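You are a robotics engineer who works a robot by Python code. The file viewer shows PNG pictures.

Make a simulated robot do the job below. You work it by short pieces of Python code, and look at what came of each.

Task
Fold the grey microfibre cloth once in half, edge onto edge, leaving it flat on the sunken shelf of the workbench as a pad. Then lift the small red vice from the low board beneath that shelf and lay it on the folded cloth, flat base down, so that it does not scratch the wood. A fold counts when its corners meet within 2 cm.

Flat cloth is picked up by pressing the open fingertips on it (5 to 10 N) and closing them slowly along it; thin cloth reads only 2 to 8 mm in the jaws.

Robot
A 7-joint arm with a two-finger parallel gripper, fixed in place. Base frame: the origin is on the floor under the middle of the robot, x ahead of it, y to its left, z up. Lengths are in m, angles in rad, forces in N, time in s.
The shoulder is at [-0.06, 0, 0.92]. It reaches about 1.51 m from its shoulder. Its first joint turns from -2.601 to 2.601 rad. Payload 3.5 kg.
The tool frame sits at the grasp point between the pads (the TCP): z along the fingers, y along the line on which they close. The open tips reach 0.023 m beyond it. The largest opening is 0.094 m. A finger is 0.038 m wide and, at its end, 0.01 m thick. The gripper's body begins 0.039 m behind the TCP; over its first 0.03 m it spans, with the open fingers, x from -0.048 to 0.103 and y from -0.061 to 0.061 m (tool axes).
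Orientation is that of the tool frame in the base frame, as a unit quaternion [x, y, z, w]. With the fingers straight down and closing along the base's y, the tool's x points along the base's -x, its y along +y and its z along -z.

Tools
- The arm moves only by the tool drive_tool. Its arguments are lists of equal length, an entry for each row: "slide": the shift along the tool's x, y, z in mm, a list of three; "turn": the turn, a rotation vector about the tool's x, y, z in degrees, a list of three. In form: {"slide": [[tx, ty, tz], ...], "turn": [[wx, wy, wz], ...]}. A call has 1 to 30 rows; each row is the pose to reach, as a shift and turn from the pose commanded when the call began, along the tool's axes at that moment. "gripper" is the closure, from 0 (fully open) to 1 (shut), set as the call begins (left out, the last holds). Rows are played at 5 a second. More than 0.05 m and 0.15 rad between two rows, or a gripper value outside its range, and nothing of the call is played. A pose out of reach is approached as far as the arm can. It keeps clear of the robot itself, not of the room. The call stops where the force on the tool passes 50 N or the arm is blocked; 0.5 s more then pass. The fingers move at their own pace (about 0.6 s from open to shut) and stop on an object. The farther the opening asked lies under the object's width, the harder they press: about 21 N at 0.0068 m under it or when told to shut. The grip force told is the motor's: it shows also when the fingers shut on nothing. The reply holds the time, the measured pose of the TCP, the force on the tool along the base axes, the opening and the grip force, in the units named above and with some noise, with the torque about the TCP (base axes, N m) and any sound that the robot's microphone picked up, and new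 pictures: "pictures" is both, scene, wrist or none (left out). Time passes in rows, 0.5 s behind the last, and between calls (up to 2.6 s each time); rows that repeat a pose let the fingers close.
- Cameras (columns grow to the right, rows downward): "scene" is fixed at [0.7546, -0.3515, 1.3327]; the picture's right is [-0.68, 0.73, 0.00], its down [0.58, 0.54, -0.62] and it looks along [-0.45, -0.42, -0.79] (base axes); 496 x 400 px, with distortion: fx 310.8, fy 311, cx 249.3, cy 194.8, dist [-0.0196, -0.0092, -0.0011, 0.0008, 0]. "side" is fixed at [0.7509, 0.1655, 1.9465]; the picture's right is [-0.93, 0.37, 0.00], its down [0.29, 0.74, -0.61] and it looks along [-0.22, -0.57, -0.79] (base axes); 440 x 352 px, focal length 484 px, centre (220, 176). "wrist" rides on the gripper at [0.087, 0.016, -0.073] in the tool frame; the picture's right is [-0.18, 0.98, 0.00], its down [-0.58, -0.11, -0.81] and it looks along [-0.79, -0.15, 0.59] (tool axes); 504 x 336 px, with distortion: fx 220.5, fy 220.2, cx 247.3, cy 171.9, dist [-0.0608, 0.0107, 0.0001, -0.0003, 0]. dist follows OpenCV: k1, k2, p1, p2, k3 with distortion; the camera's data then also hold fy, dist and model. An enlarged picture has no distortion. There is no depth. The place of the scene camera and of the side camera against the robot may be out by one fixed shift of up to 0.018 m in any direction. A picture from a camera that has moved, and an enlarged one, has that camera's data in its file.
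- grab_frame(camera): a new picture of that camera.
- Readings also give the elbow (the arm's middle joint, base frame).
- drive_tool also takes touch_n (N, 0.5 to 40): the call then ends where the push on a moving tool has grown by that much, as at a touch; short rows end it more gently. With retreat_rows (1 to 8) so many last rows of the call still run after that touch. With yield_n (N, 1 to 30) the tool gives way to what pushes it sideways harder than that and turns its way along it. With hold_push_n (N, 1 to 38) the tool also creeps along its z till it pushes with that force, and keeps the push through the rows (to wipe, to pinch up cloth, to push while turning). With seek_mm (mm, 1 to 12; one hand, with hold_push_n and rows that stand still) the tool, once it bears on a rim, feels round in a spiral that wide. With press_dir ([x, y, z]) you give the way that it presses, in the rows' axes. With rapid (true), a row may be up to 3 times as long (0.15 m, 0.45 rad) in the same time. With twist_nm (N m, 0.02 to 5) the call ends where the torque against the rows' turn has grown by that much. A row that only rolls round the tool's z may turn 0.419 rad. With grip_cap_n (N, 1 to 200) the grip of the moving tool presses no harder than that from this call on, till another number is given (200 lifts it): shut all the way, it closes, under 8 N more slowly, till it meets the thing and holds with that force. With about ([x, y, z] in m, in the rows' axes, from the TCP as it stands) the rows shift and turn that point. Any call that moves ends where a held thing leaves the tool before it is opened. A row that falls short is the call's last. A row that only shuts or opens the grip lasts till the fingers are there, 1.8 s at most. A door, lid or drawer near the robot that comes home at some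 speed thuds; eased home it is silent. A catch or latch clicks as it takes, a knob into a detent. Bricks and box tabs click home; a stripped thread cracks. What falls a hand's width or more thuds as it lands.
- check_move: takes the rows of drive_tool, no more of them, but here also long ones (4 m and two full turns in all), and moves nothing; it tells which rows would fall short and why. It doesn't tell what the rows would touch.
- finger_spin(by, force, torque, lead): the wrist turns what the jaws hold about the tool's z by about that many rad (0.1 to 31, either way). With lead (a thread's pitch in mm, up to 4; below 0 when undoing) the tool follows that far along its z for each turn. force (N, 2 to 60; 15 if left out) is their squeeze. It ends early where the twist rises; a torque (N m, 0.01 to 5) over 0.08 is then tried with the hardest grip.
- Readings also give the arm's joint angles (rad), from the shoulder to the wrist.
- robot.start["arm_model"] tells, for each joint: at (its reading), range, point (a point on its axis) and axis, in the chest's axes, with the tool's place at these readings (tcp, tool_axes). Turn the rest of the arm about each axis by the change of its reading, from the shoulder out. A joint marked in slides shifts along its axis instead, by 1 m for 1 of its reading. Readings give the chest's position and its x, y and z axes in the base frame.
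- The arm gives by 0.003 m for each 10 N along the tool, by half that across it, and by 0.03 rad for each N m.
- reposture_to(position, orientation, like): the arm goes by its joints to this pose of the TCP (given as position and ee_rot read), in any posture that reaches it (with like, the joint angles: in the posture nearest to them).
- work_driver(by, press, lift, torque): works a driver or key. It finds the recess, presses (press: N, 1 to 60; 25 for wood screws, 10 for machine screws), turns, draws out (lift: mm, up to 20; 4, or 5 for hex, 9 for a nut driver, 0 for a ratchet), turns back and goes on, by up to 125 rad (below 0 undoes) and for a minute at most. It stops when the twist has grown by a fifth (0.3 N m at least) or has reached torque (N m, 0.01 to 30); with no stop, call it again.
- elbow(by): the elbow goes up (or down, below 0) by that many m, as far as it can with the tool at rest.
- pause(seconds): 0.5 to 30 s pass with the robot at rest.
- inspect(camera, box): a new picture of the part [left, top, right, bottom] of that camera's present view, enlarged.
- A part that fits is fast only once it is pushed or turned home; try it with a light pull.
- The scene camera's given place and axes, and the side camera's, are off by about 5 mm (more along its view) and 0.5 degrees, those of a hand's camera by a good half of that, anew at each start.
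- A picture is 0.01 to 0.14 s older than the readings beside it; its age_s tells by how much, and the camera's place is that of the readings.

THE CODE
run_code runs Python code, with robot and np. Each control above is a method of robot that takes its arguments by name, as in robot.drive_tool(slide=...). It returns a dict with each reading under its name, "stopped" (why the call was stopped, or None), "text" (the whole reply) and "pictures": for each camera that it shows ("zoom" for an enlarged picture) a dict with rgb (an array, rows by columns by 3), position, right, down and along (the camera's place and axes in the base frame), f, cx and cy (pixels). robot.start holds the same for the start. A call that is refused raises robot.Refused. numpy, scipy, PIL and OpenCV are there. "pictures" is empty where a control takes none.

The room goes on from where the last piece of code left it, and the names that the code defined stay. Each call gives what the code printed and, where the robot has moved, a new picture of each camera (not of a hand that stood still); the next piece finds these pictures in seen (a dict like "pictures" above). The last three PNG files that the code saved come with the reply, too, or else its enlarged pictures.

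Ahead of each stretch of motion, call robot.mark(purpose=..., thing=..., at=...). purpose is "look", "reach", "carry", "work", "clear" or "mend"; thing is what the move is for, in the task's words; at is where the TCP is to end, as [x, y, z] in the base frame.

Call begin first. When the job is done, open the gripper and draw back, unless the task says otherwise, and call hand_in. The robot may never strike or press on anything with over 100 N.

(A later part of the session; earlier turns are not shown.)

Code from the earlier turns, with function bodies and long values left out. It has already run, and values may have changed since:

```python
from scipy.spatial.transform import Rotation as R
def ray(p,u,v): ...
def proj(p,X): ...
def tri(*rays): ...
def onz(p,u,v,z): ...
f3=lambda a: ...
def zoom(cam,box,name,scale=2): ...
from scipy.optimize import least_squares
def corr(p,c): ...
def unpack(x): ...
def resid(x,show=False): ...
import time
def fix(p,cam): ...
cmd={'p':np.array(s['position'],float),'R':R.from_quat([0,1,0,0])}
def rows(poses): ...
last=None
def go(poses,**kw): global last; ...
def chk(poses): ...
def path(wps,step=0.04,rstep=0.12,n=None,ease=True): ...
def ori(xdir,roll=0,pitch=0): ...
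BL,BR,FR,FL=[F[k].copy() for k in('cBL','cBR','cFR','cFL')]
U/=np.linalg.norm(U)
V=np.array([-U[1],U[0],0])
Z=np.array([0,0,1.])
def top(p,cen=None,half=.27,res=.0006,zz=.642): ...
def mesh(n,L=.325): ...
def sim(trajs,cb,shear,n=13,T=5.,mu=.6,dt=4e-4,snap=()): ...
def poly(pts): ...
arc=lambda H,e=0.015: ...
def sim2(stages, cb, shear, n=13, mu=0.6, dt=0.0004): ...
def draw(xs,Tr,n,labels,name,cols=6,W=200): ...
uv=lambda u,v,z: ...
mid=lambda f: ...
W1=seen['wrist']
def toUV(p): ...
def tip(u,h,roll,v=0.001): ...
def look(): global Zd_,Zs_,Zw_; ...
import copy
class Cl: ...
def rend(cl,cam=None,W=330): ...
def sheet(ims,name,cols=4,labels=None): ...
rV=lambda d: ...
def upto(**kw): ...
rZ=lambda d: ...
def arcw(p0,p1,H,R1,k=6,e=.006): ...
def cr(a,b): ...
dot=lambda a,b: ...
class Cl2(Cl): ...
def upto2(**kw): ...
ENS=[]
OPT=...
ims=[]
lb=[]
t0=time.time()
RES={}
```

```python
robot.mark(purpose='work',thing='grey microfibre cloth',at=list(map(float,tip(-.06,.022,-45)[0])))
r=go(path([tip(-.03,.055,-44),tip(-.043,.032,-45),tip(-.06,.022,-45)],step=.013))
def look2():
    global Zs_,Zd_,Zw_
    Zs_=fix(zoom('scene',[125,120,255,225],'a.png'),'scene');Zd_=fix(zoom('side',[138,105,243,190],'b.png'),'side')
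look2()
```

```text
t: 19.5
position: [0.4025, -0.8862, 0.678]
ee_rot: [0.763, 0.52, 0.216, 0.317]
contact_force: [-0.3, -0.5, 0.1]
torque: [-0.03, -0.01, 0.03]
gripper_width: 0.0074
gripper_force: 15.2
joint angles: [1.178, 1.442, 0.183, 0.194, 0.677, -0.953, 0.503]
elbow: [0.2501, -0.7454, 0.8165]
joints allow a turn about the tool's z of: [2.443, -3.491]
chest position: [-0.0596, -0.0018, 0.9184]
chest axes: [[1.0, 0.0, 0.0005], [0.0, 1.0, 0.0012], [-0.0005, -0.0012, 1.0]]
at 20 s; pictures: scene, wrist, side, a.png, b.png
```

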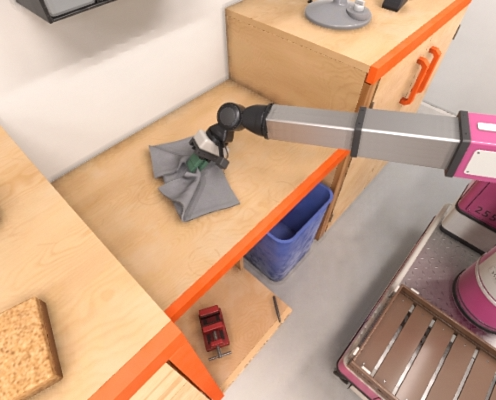

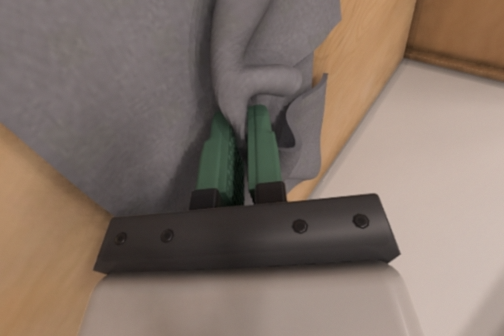

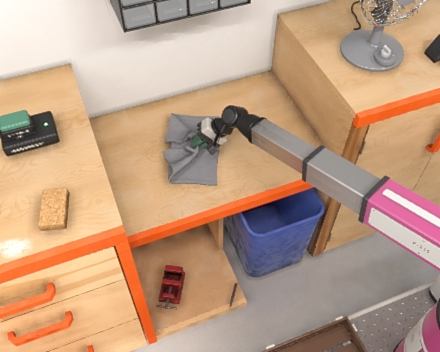

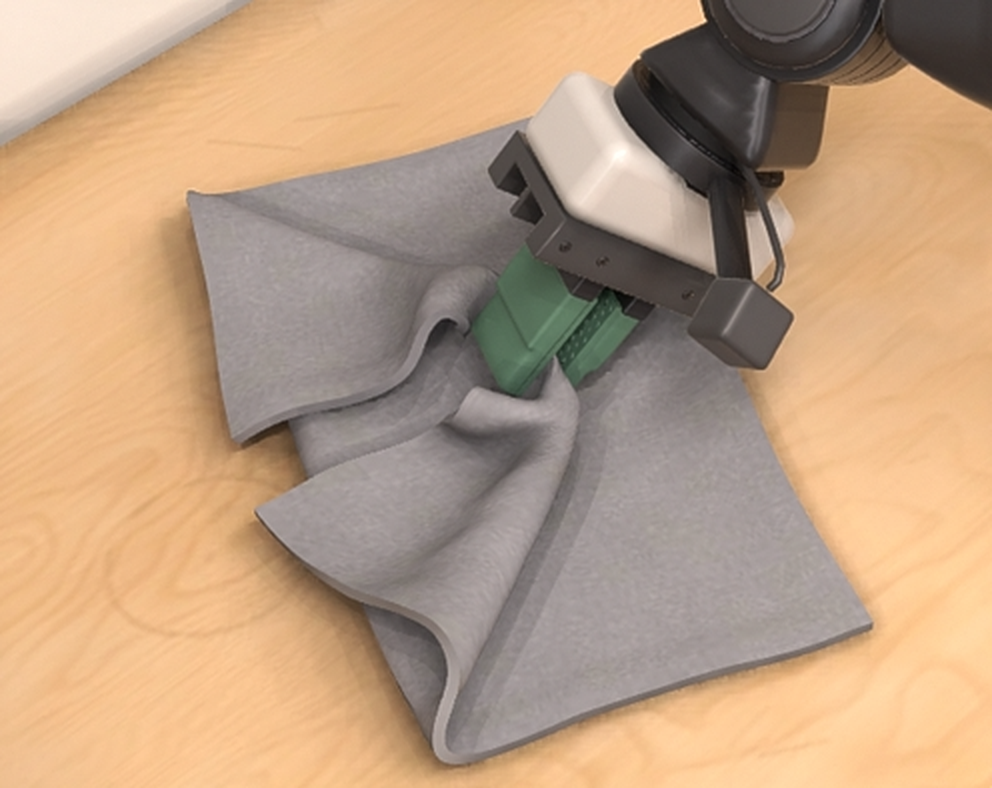

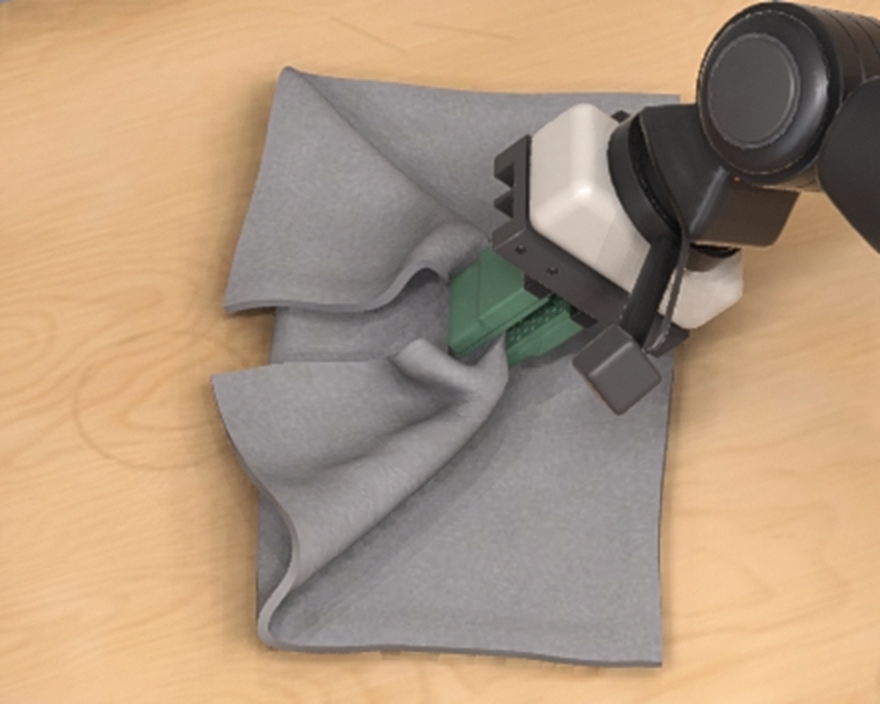

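```python
L3s,L3d,L3w=Zs_,Zd_,seen['wrist']
Wa=zoom('wrist',[230,0,410,120],'a.png');Wb=zoom('wrist',[200,60,410,200],'b.png')
for a,b,w in(((255,512),(211,376),(340,17)),((233,438),(224,305),(327,73))):
    X,e=tri(ray(L3s,*a),ray(L3d,*b),ray(L3w,*w));print(toUV(X),e)
for q in((290,425),(310,475),(365,607),(432,735),(873,626),(189,193)):print(toUV(onz(L3s,*q,.646)))
```

```text
[0.0517 0.0196 0.6529] [0.00014894990488049153, 0.001007524299941191, 0.0010192872244939358]
[ 0.0495 -0.0252  0.6477] [6.386892628763174e-05, 0.0007216169417393492, 0.0007846100962408572]
[ 0.0276 -0.0238  0.646 ]
[0.0278 0.0045 0.646 ]
[0.0275 0.0752 0.646 ]
[0.0228 0.1402 0.646 ]
[-0.137   0.1644  0.646 ]
[ 0.0299 -0.1713  0.646 ]
at 20 s; pictures: a.png, b.png
```

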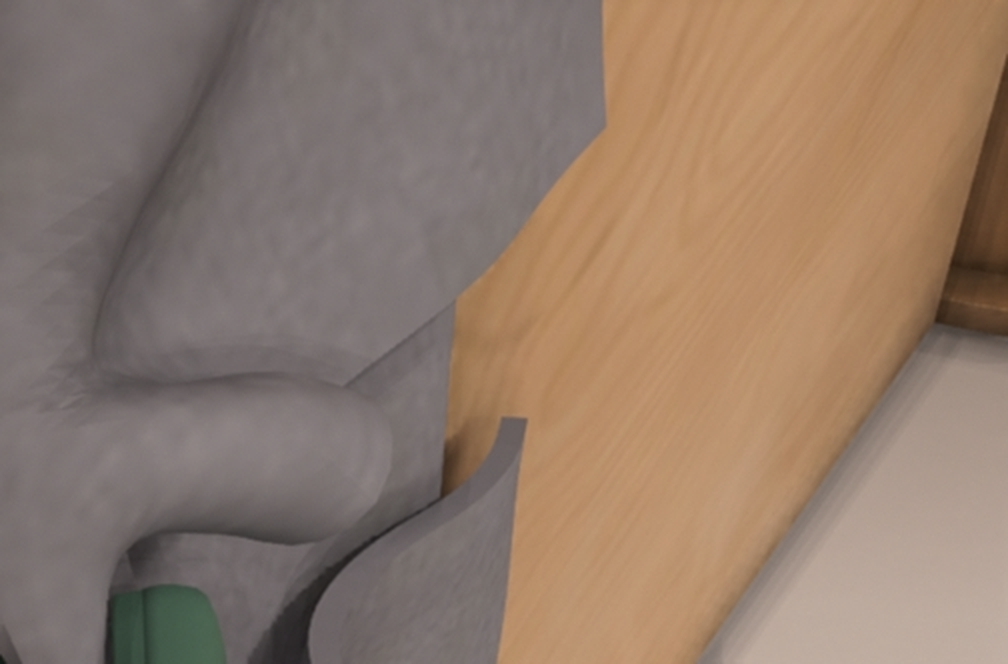

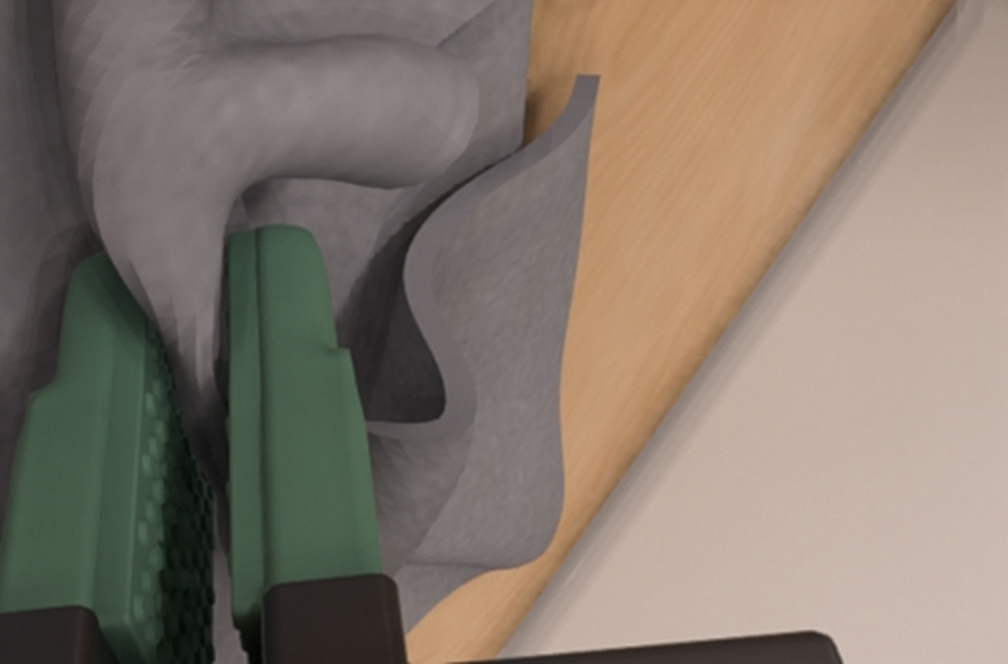

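```python
robot.mark(purpose='clear',thing='grey microfibre cloth',at=list(map(float,tip(-.065,.095,-20)[0])))
ps=[(cmd['p']+Z*.001,cmd['R']),(cmd['p']+Z*.002,cmd['R'])]+path([tip(-.086,.05,-45),tip(-.065,.095,-20)],step=.018)
r=go(ps,gripper=0.64)
look2()
```

```text
t: 22.4
position: [0.4031, -0.8866, 0.7566]
ee_rot: [0.814, 0.555, 0.098, 0.143]
contact_force: [-0.7, -0.2, -0.1]
torque: [0.0, -0.04, 0.03]
gripper_width: 0.0336
gripper_force: 0.1
joint angles: [1.127, 1.571, 0.204, 0.213, 0.243, -1.321, 0.785]
elbow: [0.3079, -0.7731, 0.9206]
joints allow a turn about the tool's z of: [2.094, -3.665]
chest position: [-0.0596, -0.0019, 0.9184]
chest axes: [[1.0, -0.0001, 0.0005], [0.0001, 1.0, 0.0013], [-0.0005, -0.0013, 1.0]]
at 22 s; pictures: scene, wrist, side, a.png, b.png
```

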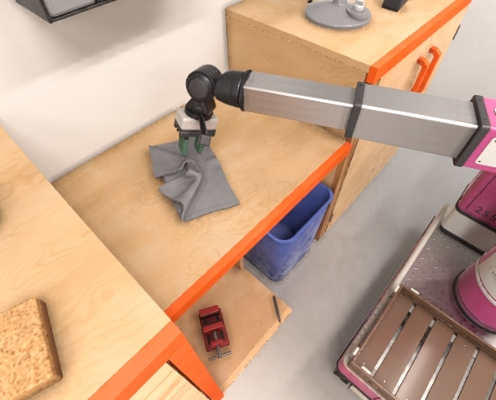

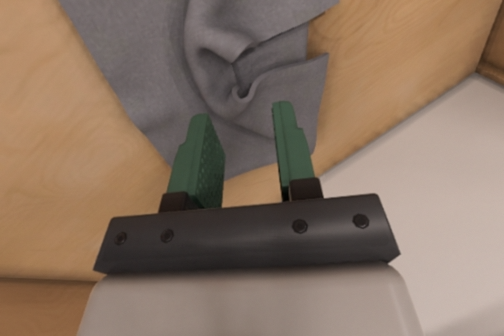

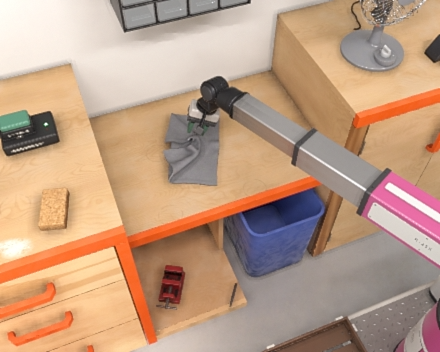

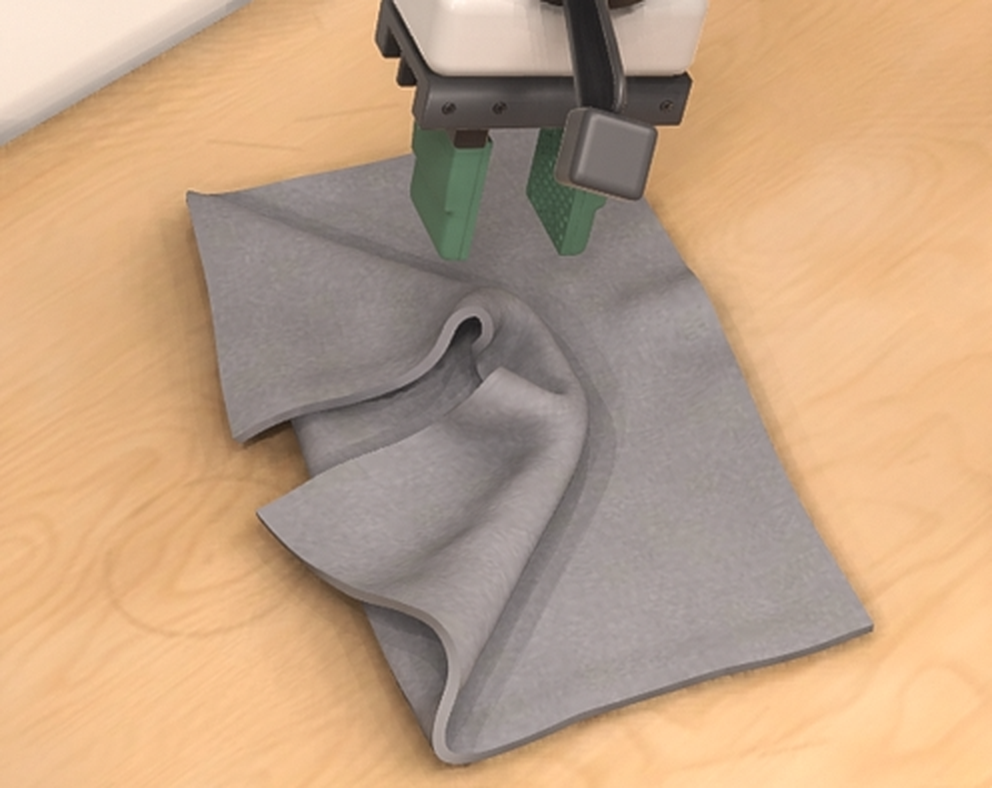

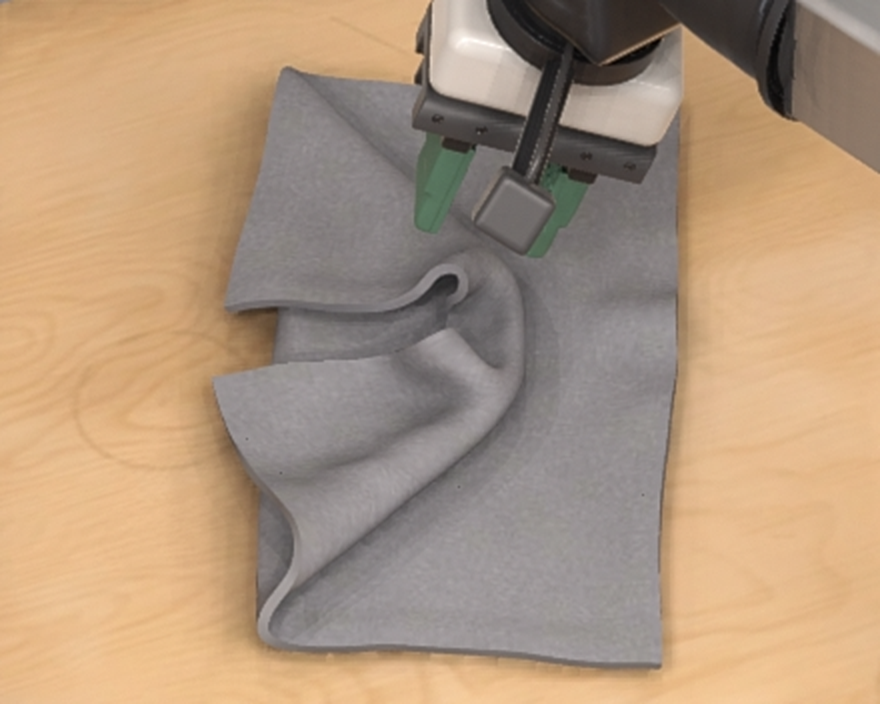

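```python
L4s,L4d,L4w=Zs_,Zd_,seen['wrist']
Wa=zoom('wrist',[245,0,380,90],'a.png');Sa=zoom('scene',[140,160,200,208],'b.png');Da=zoom('side',[150,130,205,174],'c.png');Sa=fix(Sa,'scene');Da=fix(Da,'side')
```

```text
at 22 s; pictures: a.png, b.png, c.png
```

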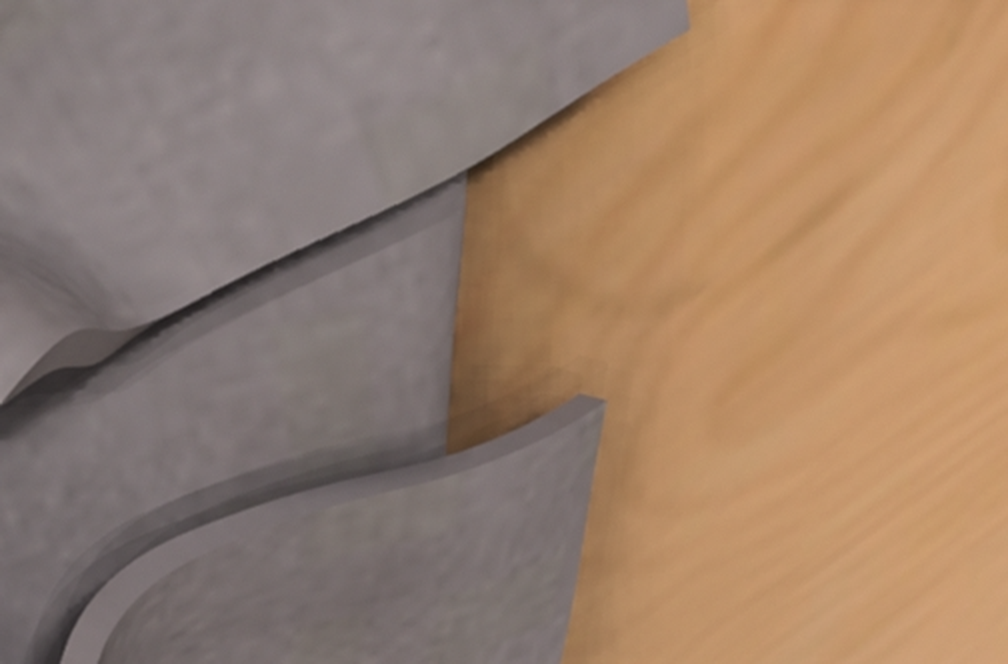

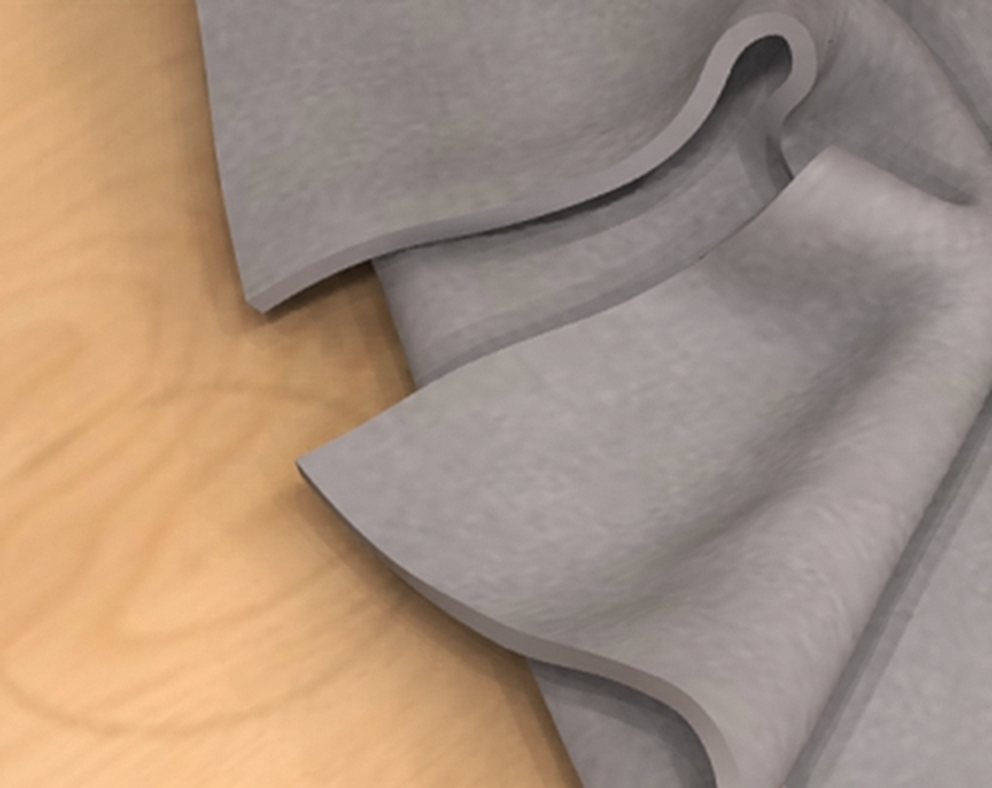

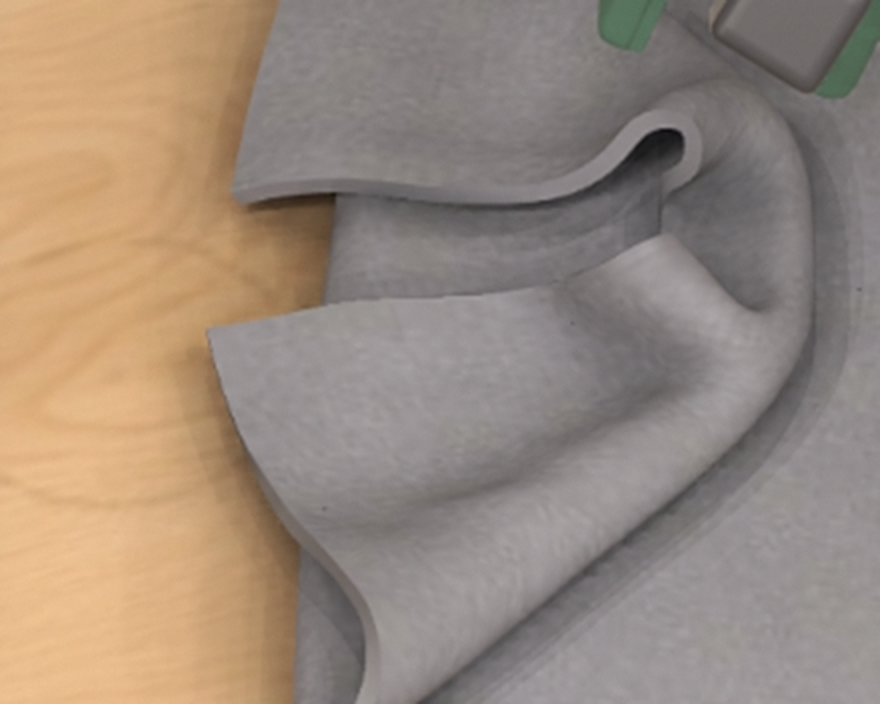

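```python
for nm,a,b,w in(('FL top',(299,460),(210,329),(690,29)),('BL top',(247,300),(231,190),(606,402)),('BL under',(264,312),(246,205),(582,393))):
    X,e=tri(ray(Sa,*a),ray(Da,*b),ray(Wa,*w));print(nm,toUV(X),np.round(e,4))
for q in((375,265),(417,385),(530,660),(580,785)):print('fold',toUV(onz(Sa,*q,.645)))
for q in((467,175),(447,452)):print('foldw',toUV(onz(Wa,*q,.645)))
for q in((400,565),(500,625),(600,658)):print('front edge',[np.round(toUV(onz(Sa,*q,zz)),4) for zz in(.652,.658)])
print('FR',toUV(onz(L4s,874,626,.643)),toUV(onz(L4d,662,664,.643)))
# hand pose: body leans toward azimuth az (deg from U toward V) by th; closing axis in that vertical plane
def lean(az,th):
    hdir=U*np.cos(np.radians(az))+V*np.sin(np.radians(az));return ori(np.cross(Z,hdir),th)
def ik(p,Rr):
    zt=Rr.apply([0,0,1]);w=p-.172*zt;a=w-np.array([-.06,0,.92]);d=np.linalg.norm(a);return w,d,np.degrees(np.arccos(a@zt/d))
for az in(-20,0,10,20,30,45):
    for th in(35,45,55):
        Rr=lean(az,th);p=uv(.035,.03,.645)-Rr.apply([0,.02,.023]);w,d,j6=ik(p,Rr);print(az,th,np.round(w,3),round(j6,1))
```

```text
FL top [0.0509 0.0166 0.6496] [0.     0.0002 0.0002]
BL top [ 0.0494 -0.0288  0.6437] [0.0002 0.0005 0.0005]
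BL under [ 0.0469 -0.0276  0.6406] [0.0003 0.0003 0.0001]
fold [ 0.0264 -0.0259  0.645 ]
fold [0.0275 0.0048 0.645 ]
fold [0.0275 0.0721 0.645 ]
fold [0.0277 0.1007 0.645 ]
foldw [0.0244 0.0082 0.645 ]
foldw [ 0.0227 -0.0259  0.645 ]
front edge [array([0.0417, 0.0487, 0.652 ]), array([0.0418, 0.0539, 0.658 ])]
front edge [array([0.0301, 0.0685, 0.652 ]), array([0.0304, 0.0735, 0.658 ])]
front edge [array([0.0171, 0.0825, 0.652 ]), array([0.0175, 0.0873, 0.658 ])]
FR [-0.1382  0.1625  0.643 ] [-0.138   0.1625  0.643 ]
-20 35 [ 0.588 -0.962  0.816] 118.6
-20 45 [ 0.609 -0.981  0.797] 127.5
-20 55 [ 0.628 -0.997  0.773] 136.0
0 35 [ 0.605 -0.934  0.816] 113.8
0 45 [ 0.632 -0.944  0.797] 121.3
0 55 [ 0.654 -0.953  0.773] 128.3
10 35 [ 0.61  -0.918  0.816] 110.2
10 45 [ 0.638 -0.923  0.797] 116.8
10 55 [ 0.662 -0.928  0.773] 122.9
20 35 [ 0.612 -0.901  0.816] 106.0
20 45 [ 0.64  -0.902  0.797] 111.6
20 55 [ 0.664 -0.903  0.773] 116.8
30 35 [ 0.611 -0.885  0.816] 101.3
30 45 [ 0.639 -0.881  0.797] 105.8
30 55 [ 0.663 -0.877  0.773] 110.0
45 35 [ 0.604 -0.861  0.816] 93.4
45 45 [ 0.63  -0.849  0.797] 96.1
45 55 [ 0.652 -0.84   0.773] 99.0
at 22 s; pictures: none, as the robot has not moved
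```

```python
Wb=zoom('wrist',[240,40,400,170],'a.png');Sb=fix(zoom('scene',[135,138,200,190],'b.png'),'scene')
def outline(p,rows_,x0,x1,side):
    im=p['rgb'].astype(float);g=(im[...,0]-im[...,2])/(im.sum(2)+1);o=[]
    for y in rows_:
        seg=g[y,x0:x1]<.06;ix=np.where(seg)[0]
        if len(ix):o.append((x0+(ix[0] if side=='l' else ix[-1]),y))
    return o
print(outline(Sb,range(120,700,40),100,500,'l'));print(outline(Wb,range(70,600,30),300,800,'r'))
```

```text
[(np.int64(212), 120), (np.int64(219), 160), (np.int64(228), 200), (np.int64(238), 240), (np.int64(248), 280), (np.int64(256), 320), (np.int64(262), 360), (np.int64(268), 400), (np.int64(273), 440), (np.int64(278), 480), (np.int64(284), 520), (np.int64(293), 560), (np.int64(302), 600), (np.int64(445), 640), (np.int64(459), 680)]
[(np.int64(425), 70), (np.int64(535), 100), (np.int64(530), 130), (np.int64(525), 160), (np.int64(520), 190), (np.int64(516), 220), (np.int64(510), 250), (np.int64(503), 280), (np.int64(495), 310), (np.int64(489), 340), (np.int64(482), 370), (np.int64(477), 400), (np.int64(473), 430), (np.int64(470), 460), (np.int64(469), 490), (np.int64(798), 520), (np.int64(799), 550), (np.int64(799), 580)]
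at 22 s; pictures: a.png, b.png
```

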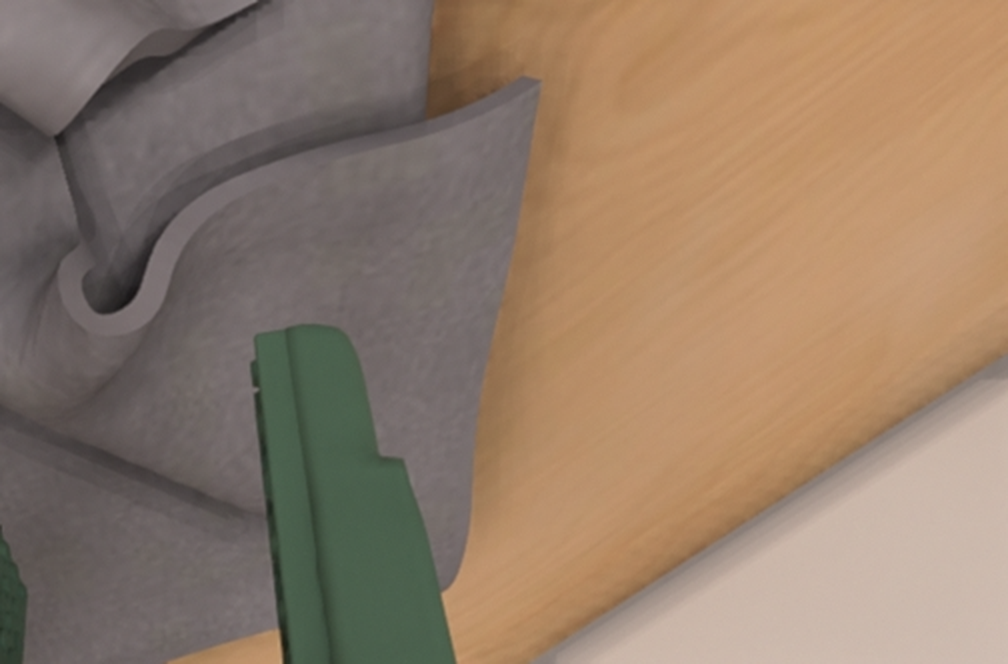

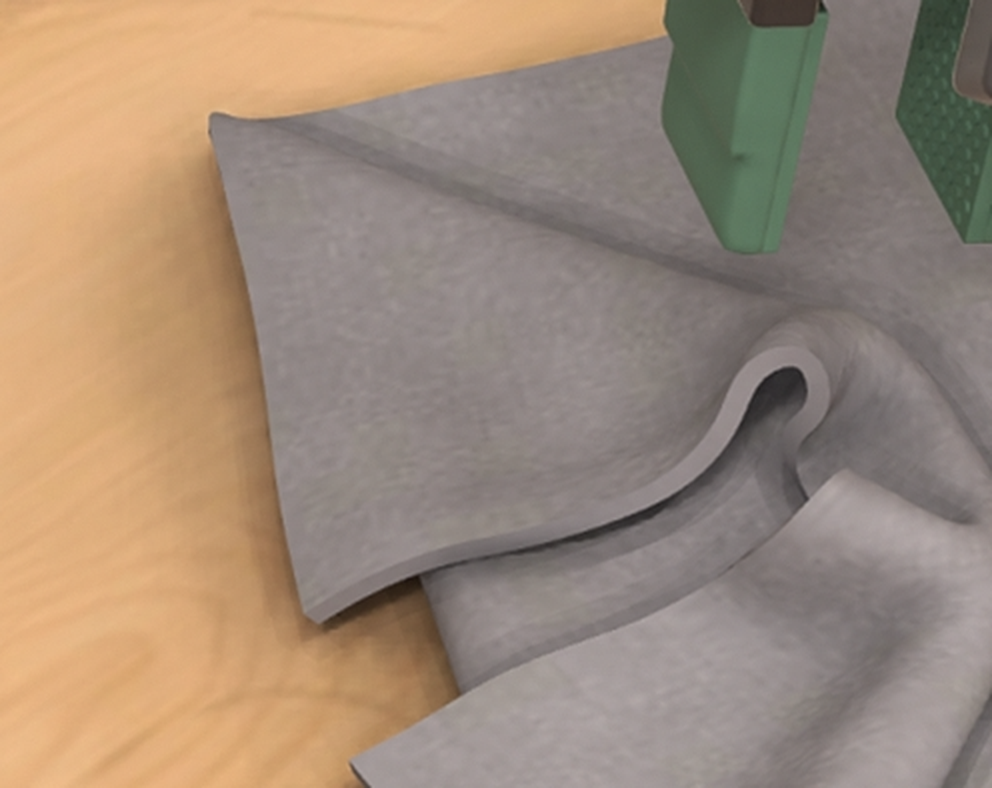

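```python
so=np.array(outline(Sb,range(130,606,10),100,500,'l'),float)
def on_outline(w,uvw,sc,so):
    o,d=ray(w,*uvw);zs_=np.linspace(.63,.69,600);Pts=o+np.outer((zs_-o[2])/d[2],d);q=proj(sc,Pts);e=q[:,0]-np.interp(q[:,1],so[:,1],so[:,0]);return toUV(Pts[np.argmin(abs(e))])
for q in [(540,83)]+outline(Wb,range(100,500,35),300,800,'r'): print(q,on_outline(Wb,q,Sb,so))
cre=np.array([(375,265),(417,385),(530,660),(580,785)],float)
for q in((467,175),(457,300),(447,452)):print('crease',on_outline(Wa,q,Sa,cre))
```

```text
(540, 83) [ 0.05   -0.0296  0.6418]
(np.int64(535), 100) [ 0.0492 -0.0327  0.6419]
(np.int64(529), 135) [ 0.0483 -0.0396  0.6423]
(np.int64(523), 170) [ 0.0476 -0.0468  0.6426]
(np.int64(518), 205) [ 0.0466 -0.0541  0.6435]
(np.int64(512), 240) [ 0.0454 -0.0617  0.6443]
(np.int64(504), 275) [ 0.044  -0.0699  0.6447]
(np.int64(495), 310) [ 0.0425 -0.0788  0.6446]
(np.int64(488), 345) [ 0.0407 -0.0873  0.6458]
(np.int64(480), 380) [ 0.0392 -0.0971  0.6459]
(np.int64(475), 415) [ 0.0375 -0.1065  0.6475]
(np.int64(471), 450) [ 0.0362 -0.1165  0.6491]
(np.int64(469), 485) [ 0.035  -0.1268  0.6512]
crease [0.0273 0.006  0.64  ]
crease [ 0.027  -0.009   0.6391]
crease [ 0.0262 -0.0296  0.6389]
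at 22 s; pictures: none, as the robot has not moved
```

```python
MUV=R.from_matrix(np.stack([U,V,Z]))   # base -> UV frame
def grab(s,Pm,Lt,tipP,Rt,T=.4):
    s.W=s.wts(Pm);s.Wi=s.W.T@np.linalg.inv(s.W@s.W.T+.08*np.eye(len(Pm)));G0=s.W@s.x;s.loc=np.array(Lt,float);s.p=np.array(tipP,float);s.R=Rt;G1=s.p+Rt.apply(s.loc);ns=int(T/s.dt)
    for it in range(ns):s.step(G0+(G1-G0)*(it+1)/ns)
def oriUV(xaz,roll): return ori(U*np.cos(np.radians(xaz))+V*np.sin(np.radians(xaz)),roll)
def flipway(p0,p1,H,x0,x1,r0,r1,k=8):
    o=[]
    for t in np.linspace(0,np.pi,k+1)[1:]:
        f=(1-np.cos(t))/2;g=t/np.pi;p=np.array(p0,float)+(np.array(p1)-p0)*f;p[2]+=H*np.sin(t);o.append((p,x0+(x1-x0)*g,r0+(r1-r0)*g))
    return o
a=.1625;ims=[];lb=[];t0=time.time();R2={}
for e in(1,5):
  for H in(.04,.075):
    d=copy.deepcopy(RES[e,'lowshort']);c0=d.cor()['FL'].copy();Rt=MUV*oriUV(110,35)
    p0=c0+[-.02,.005,.018]
    grab(d,[(a,a),(a,a-.02),(a-.025,a)],[(-.012,0,-.02),(-.012,0,0),(.013,0,-.02)],p0,Rt)
    p1=d.cor()['FR']+[.012,-.02,.015]
    w=[(p,MUV*oriUV(x,r_)) for p,x,r_ in flipway(p0,p1,H,110,0,35,-45)]
    d.move(w[:4],1.1,0);ims.append(rend(d));lb.append((e,H));d.move(w[4:],1.1);ims.append(rend(d));lb.append('held');d.rest(.6);ims.append(rend(d));lb.append('rel');R2[e,H]=d
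    print(e,H,RES[e,'lowshort'].cor()['BL'],d.cor())
print(time.time()-t0);sheet(ims,'a.png',3,lb)
```

```text
1 0.04 [ 0.0566 -0.0215  0.    ] {'BR': array([-0.1494, -0.162 ,  0.    ]), 'FR': array([-0.1483,  0.1625,  0.    ]), 'BL': array([ 0.0446, -0.0188,  0.    ]), 'FL': array([-0.1463,  0.1598,  0.0038])}
1 0.075 [ 0.0566 -0.0215  0.    ] {'BR': array([-0.1494, -0.162 ,  0.    ]), 'FR': array([-0.1484,  0.1625,  0.    ]), 'BL': array([ 0.0416, -0.0183,  0.    ]), 'FL': array([-0.1459,  0.1528,  0.0039])}
5 0.04 [ 0.0521 -0.0436  0.    ] {'BR': array([-0.1437, -0.1623,  0.    ]), 'FR': array([-0.1431,  0.1623,  0.    ]), 'BL': array([ 0.0512, -0.0517,  0.    ]), 'FL': array([-0.1404,  0.1622,  0.0039])}
5 0.075 [ 0.0521 -0.0436  0.    ] {'BR': array([-0.1437, -0.1623,  0.    ]), 'FR': array([-0.1433,  0.1623,  0.    ]), 'BL': array([ 0.0553, -0.0295,  0.    ]), 'FL': array([-0.1385,  0.1573,  0.004 ])}
25.560604095458984
at 22 s; pictures: a.png
```

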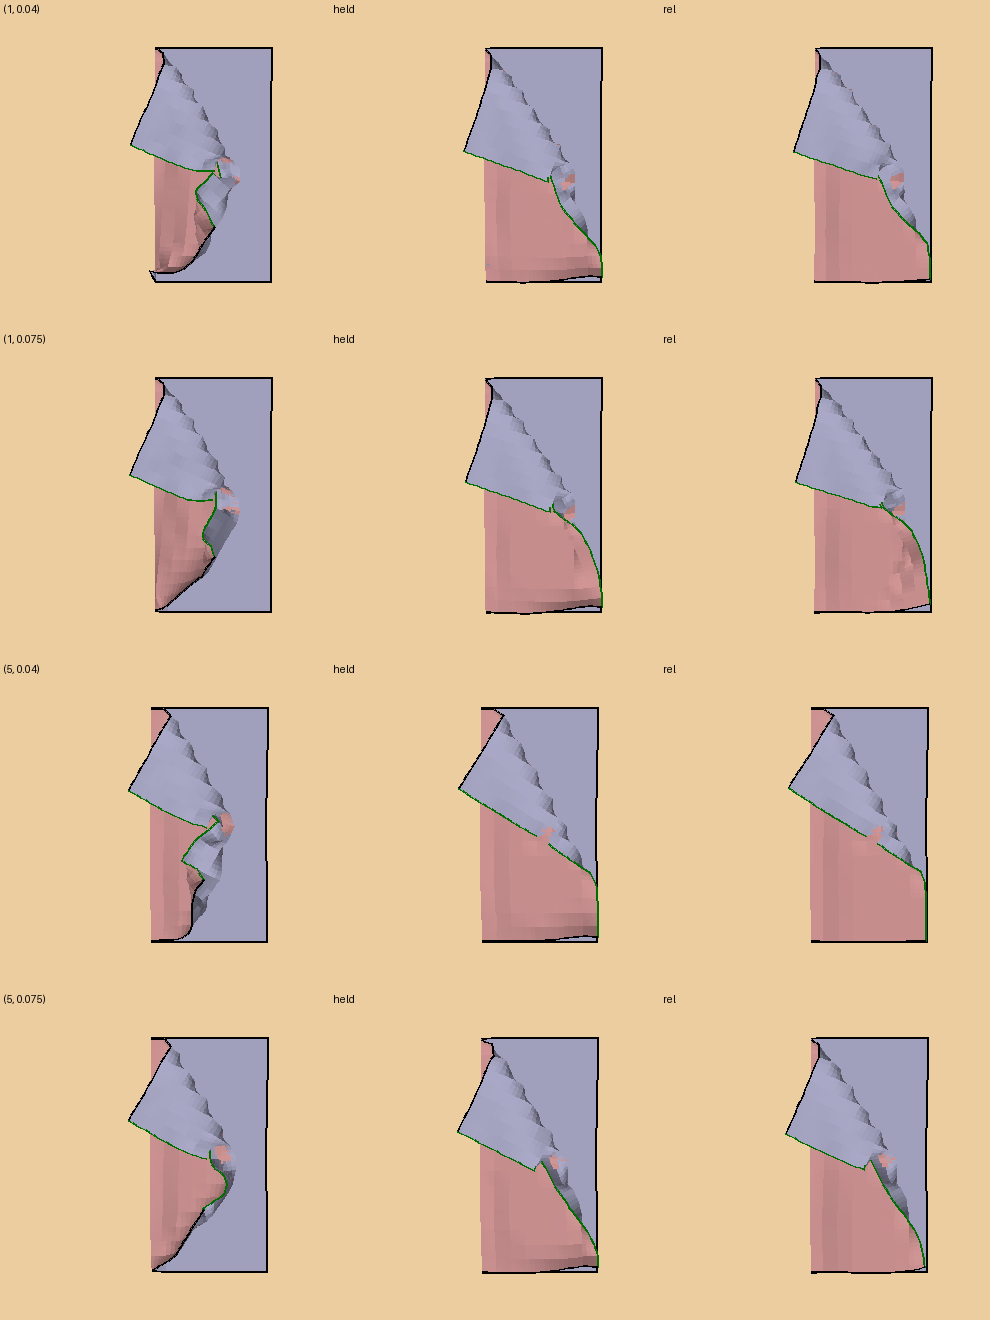

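```python
ZT=.6395
def epose(E,h,az,th,w):
    Rr=lean(az,th);return (uv(E[0],E[1],ZT+h)-Rr.apply([0,w/2,.023]),Rr)
d2=lambda az:np.array([np.cos(np.radians(az)),np.sin(np.radians(az))])
wg=.0336;E0=np.array([.0509,.0166])+.014*d2(110);n_=d2(20)
way=[(uv(.0,.02,.752),lean(10,8)),epose(E0+n_*.016,.05,20,32,wg),epose(E0+n_*.013,.015,20,35,wg)]
ps=path(way,step=.025,rstep=.11);chk(ps);print(len(ps),[np.round(ik(*p)[0],3) for p in ps[-3:]])
robot.mark(purpose='reach',thing='grey microfibre cloth, front corner',at=list(map(float,epose(E0,.006,20,35,wg)[0])))
r=go(ps)
r=go([epose(E0+n_*.013,.015-.003*i,20,35,wg) for i in range(1,7)],touch_n=1.5)
def Enow(w): return toUV(np.array(last['position'])+R.from_quat(last['ee_rot']).apply([0,w/2,.023]))-[0,0,ZT]
print(Enow(wg))
Wa=zoom('wrist',[170,30,380,200],'a.png');Sa=fix(zoom('scene',[120,150,210,222],'b.png'),'scene');Da=fix(zoom('side',[135,120,210,180],'c.png'),'side')
```

```text
every row is in reach
13 [array([ 0.634, -0.906,  0.855]), array([ 0.637, -0.906,  0.834]), array([ 0.638, -0.906,  0.824])]
t: 25.5
position: [0.5378, -0.9016, 0.6799]
ee_rot: [0.682, 0.667, -0.211, -0.215]
contact_force: [1.2, -0.3, 0.9]
torque: [-0.01, -0.03, 0.01]
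gripper_width: 0.0336
gripper_force: 0.1
joint angles: [0.913, 1.485, 0.298, 0.307, -0.489, -1.864, 0.628]
elbow: [0.5794, -0.8258, 0.8327]
joints allow a turn about the tool's z of: [2.269, -0.524]
chest position: [-0.0595, -0.0019, 0.9184]
chest axes: [[1.0, 0.0001, 0.0003], [-0.0001, 1.0, 0.0013], [-0.0003, -0.0013, 1.0]]
t: 26.9
position: [0.5387, -0.904, 0.6748]
ee_rot: [0.682, 0.666, -0.21, -0.215]
contact_force: [1.6, -0.9, 2.5]
torque: [0.0, -0.11, 0.03]
gripper_width: 0.0336
gripper_force: 0.3
joint angles: [0.915, 1.482, 0.3, 0.307, -0.483, -1.859, 0.63]
elbow: [0.5751, -0.8263, 0.8273]
joints allow a turn about the tool's z of: [2.269, -0.524]
chest position: [-0.0595, -0.0018, 0.9184]
chest axes: [[1.0, 0.0, 0.0003], [0.0, 1.0, 0.0012], [-0.0003, -0.0012, 1.0]]
stopped in row 4: the force on the tool changed by as much as was asked; the commanded pose now lies on the row's line, as far along as the tool got
[0.0582 0.0339 0.0068]
at 27 s; pictures: scene, wrist, side, a.png, b.png, c.png
```

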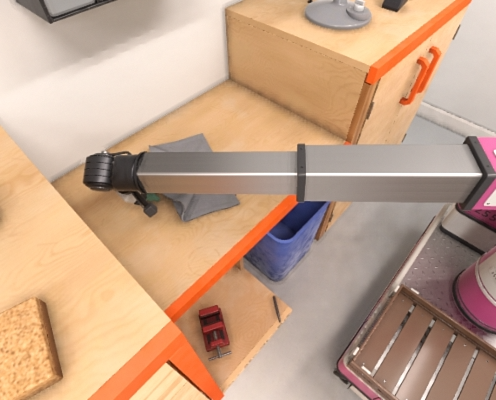

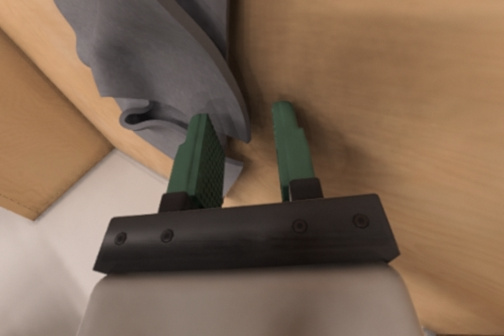

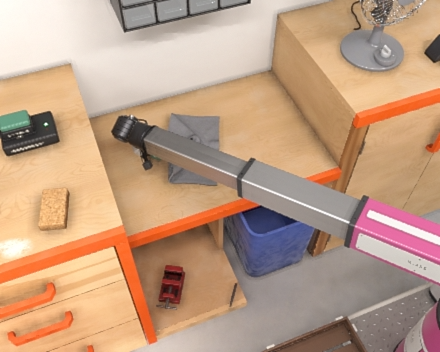

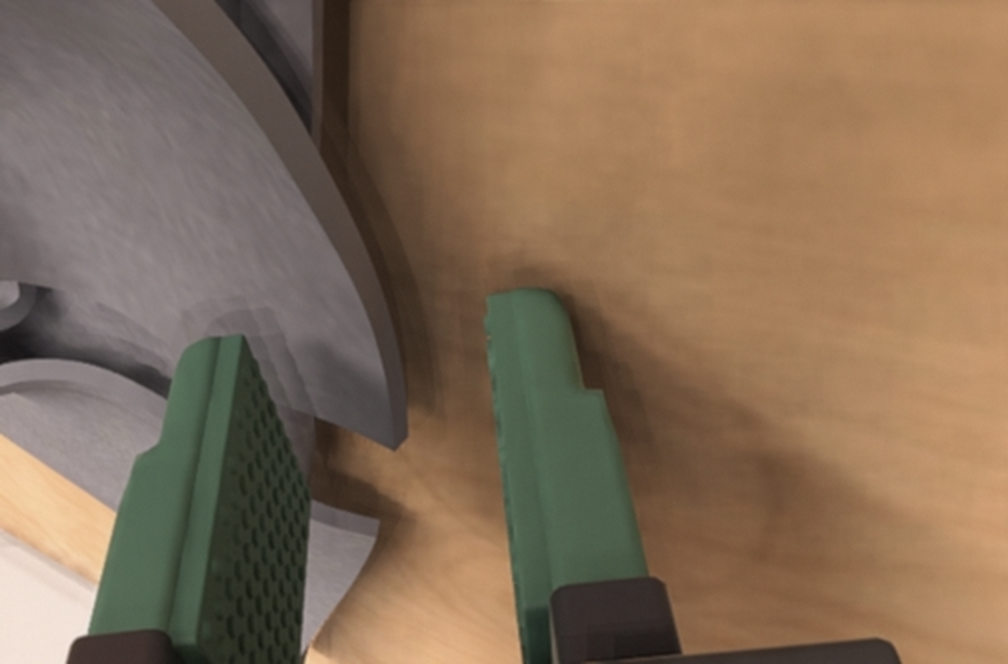

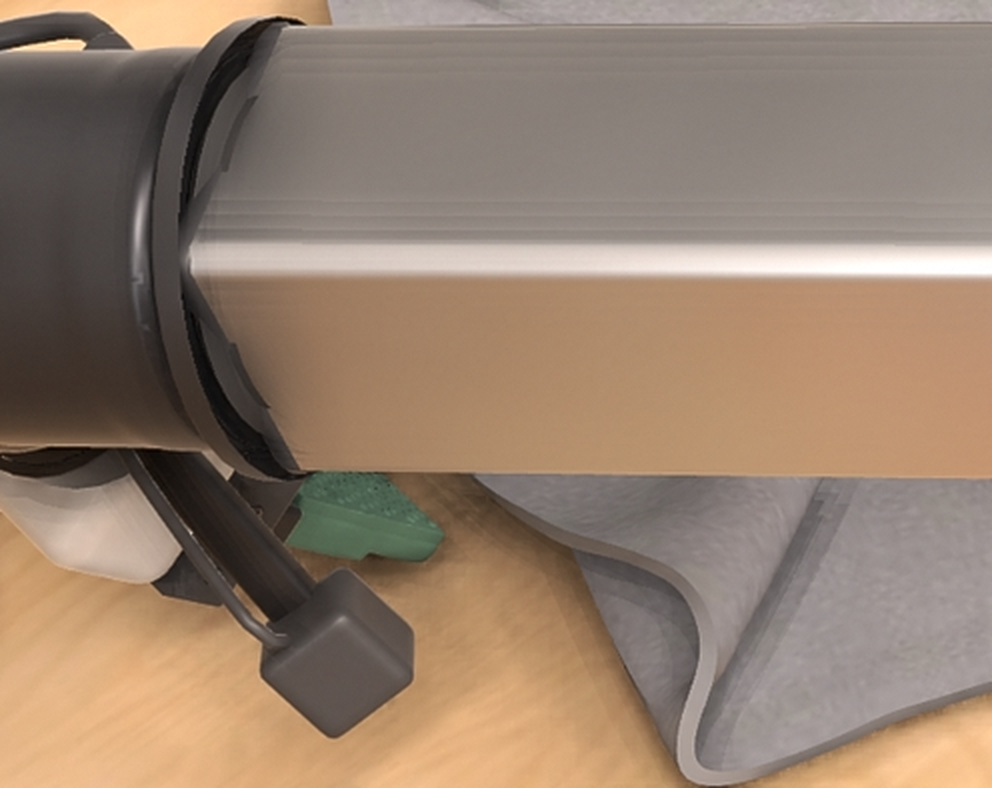

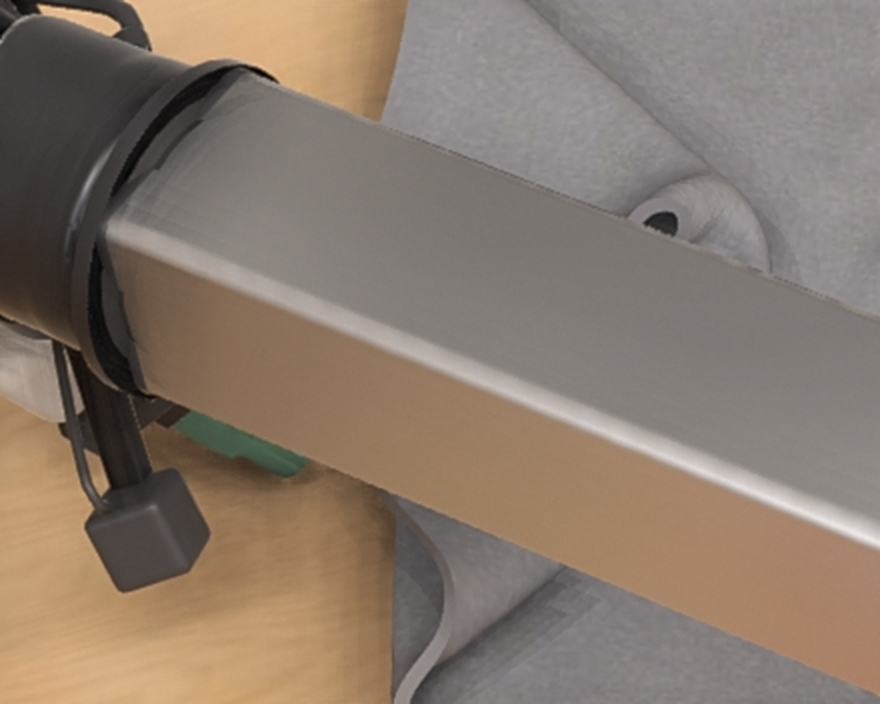

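```python
W5=Wa
for nm,a_,w in(('FL top',(260,514),(395,450)),('BL top',(233,438),(376,535)),):
    X,e=tri(ray(L4s,*a_),ray(W5,*w));print(nm,toUV(X),e)
X,e=tri(ray(L4w,337.2,3.6),ray(W5,395,450));print(toUV(X),e)
fe=np.array([(257,514),(275,538),(310,566),(355,597),(400,610)],float)
for q in((408,435),(403,380),(392,320),(370,250),(345,195),(320,150)):print(q,on_outline(W5,q,L4s,fe))
Rm=R.from_quat(last['ee_rot']);pm=np.array(last['position'])
print(proj(W5,np.array([pm+Rm.apply([.019,wg/2,.023]),pm+Rm.apply([.019,-wg/2,.023]),pm+Rm.apply([-.019,-wg/2,.023]),pm+Rm.apply([-.019,wg/2,.023])])))
```

```text
FL top [0.0508 0.0333 0.6664] [0.00031594783377708726, 0.0003159478337773269]
BL top [ 0.0482 -0.0133  0.6591] [0.0016144351726597639, 0.0016144351726597873]
[0.0456 0.0176 0.6559] [0.0016883728278607583, 0.0016883728278604166]
(408, 435) [0.0509 0.0326 0.6629]
(403, 380) [0.0486 0.0441 0.6631]
(392, 320) [0.0447 0.0516 0.6614]
(370, 250) [0.0407 0.0613 0.6619]
(345, 195) [0.0377 0.0686 0.6634]
(320, 150) [0.0357 0.0745 0.6655]
[[498.3654 277.2436]
 [258.1183 315.5885]
 [325.6766 490.3297]
 [516.8182 466.3259]]
at 27 s; pictures: none, as the robot has not moved
```

```python
def wfix(p,c=None):
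    c=CWT if c is None else c
    q=dict(p);M=np.stack([p['right'],p['down'],p['along']],1);q['position']=np.array(p['position'])+M@c[:3];M2=M@R.from_rotvec(c[3:6]).as_matrix()
    q['right'],q['down'],q['along']=M2.T;return q
def full(z,box,uvz):  # zoom pixel -> ray given zoom dict
    return ray(z,*uvz)
# zoom cameras rebuilt from stored full pictures are not kept, so use the full-size pixel readings for those
obs=[(W1,(29.5,82.5),lambda x:np.r_[FR[:2],.643],1.5),(W1,(354,15.5),lambda x:np.r_[FL[:2],.643],1.5),
 (W5,(395,450),lambda x:x[6:9],4),(W5,(376,535),lambda x:x[9:12],6),(L4w,(337.4,4),lambda x:x[6:9],1.5),(L4w,(327.5,53.5),lambda x:x[9:12],1.5)]
fing=[((487,297),(.019,wg/2,.023)),((243,336),(.019,-wg/2,.023)),((310,497),(-.019,-wg/2,.023))]
def res(x):
    r=[]
    for p,q,f,sg in obs:r+=list((proj(wfix(p,x[:6]),f(x))[0]-q)/sg)
    for q,l in fing:r+=list((proj(wfix(W5,x[:6]),pm+Rm.apply(np.array(l)+[0,0,x[12]]))[0]-q)/5)
    r+=list((proj(L4s,x[6:9])[0]-(258,514))/2)+list((proj(L4s,x[9:12])[0]-(233,438))/2)+list((proj(L4d,x[6:9])[0]-(213,377))/2)+list((proj(L4d,x[9:12])[0]-(224,305))/2)
    return np.r_[r,x[:3]/.003,x[3:6]/.006,x[12]/.001]
x=least_squares(res,np.r_[np.zeros(6),uv(.051,.017,.65),uv(.049,-.029,.644),0]);CWT=x.x[:6];print(CWT,x.x[12],toUV(x.x[6:9]),toUV(x.x[9:12]));print(np.round(x.fun,1))
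```

```text
[ 0.0021 -0.0009 -0.0044 -0.0013  0.0069 -0.002 ] -0.0007016729846671181 [0.0501 0.0218 0.6559] [ 0.0488 -0.0224  0.6511]
[-0.5  0.9  0.   1.4  1.4 -0.4  1.4  0.6  0.7 -1.1  0.8  0.1 -2.6 -0.1
 -0.1 -0.8  0.   0.4  0.6 -2.2  0.8 -0.7  0.3  0.3  0.2  0.5  0.7 -0.3
 -1.5 -0.2  1.1 -0.3 -0.7]
at 27 s; pictures: none, as the robot has not moved
```

```python
robot.mark(purpose='reach',thing='grey microfibre cloth, front corner',at=list(map(float,epose(E0-n_*.021,.023,26,49,wg)[0])))
ps=path([epose(E0+n_*.006,.0078,20,35,wg),epose(E0-n_*.005,.0085,20,36,wg),epose(E0-n_*.012,.018,23,43,wg),epose(E0-n_*.021,.023,26,49,wg)],step=.006,rstep=.06);chk(ps)
r=go(ps);print(Enow(wg))
Wa=zoom('wrist',[150,30,380,200],'a.png')
```

```text
every row is in reach
t: 29.1
position: [0.5132, -0.9011, 0.6904]
ee_rot: [0.616, 0.67, -0.303, -0.282]
contact_force: [-0.3, 0.2, -0.1]
torque: [0.03, 0.01, 0.02]
gripper_width: 0.0336
gripper_force: 0.1
joint angles: [0.902, 1.47, 0.295, 0.304, -0.733, -1.925, 0.483]
elbow: [0.5793, -0.8116, 0.8129]
joints allow a turn about the tool's z of: [2.443, -0.349]
chest position: [-0.0595, -0.0019, 0.9184]
chest axes: [[1.0, 0.0, 0.0003], [0.0, 1.0, 0.0013], [-0.0003, -0.0013, 1.0]]
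[0.0272 0.0245 0.0231]
at 29 s; pictures: scene, wrist, side, a.png
```

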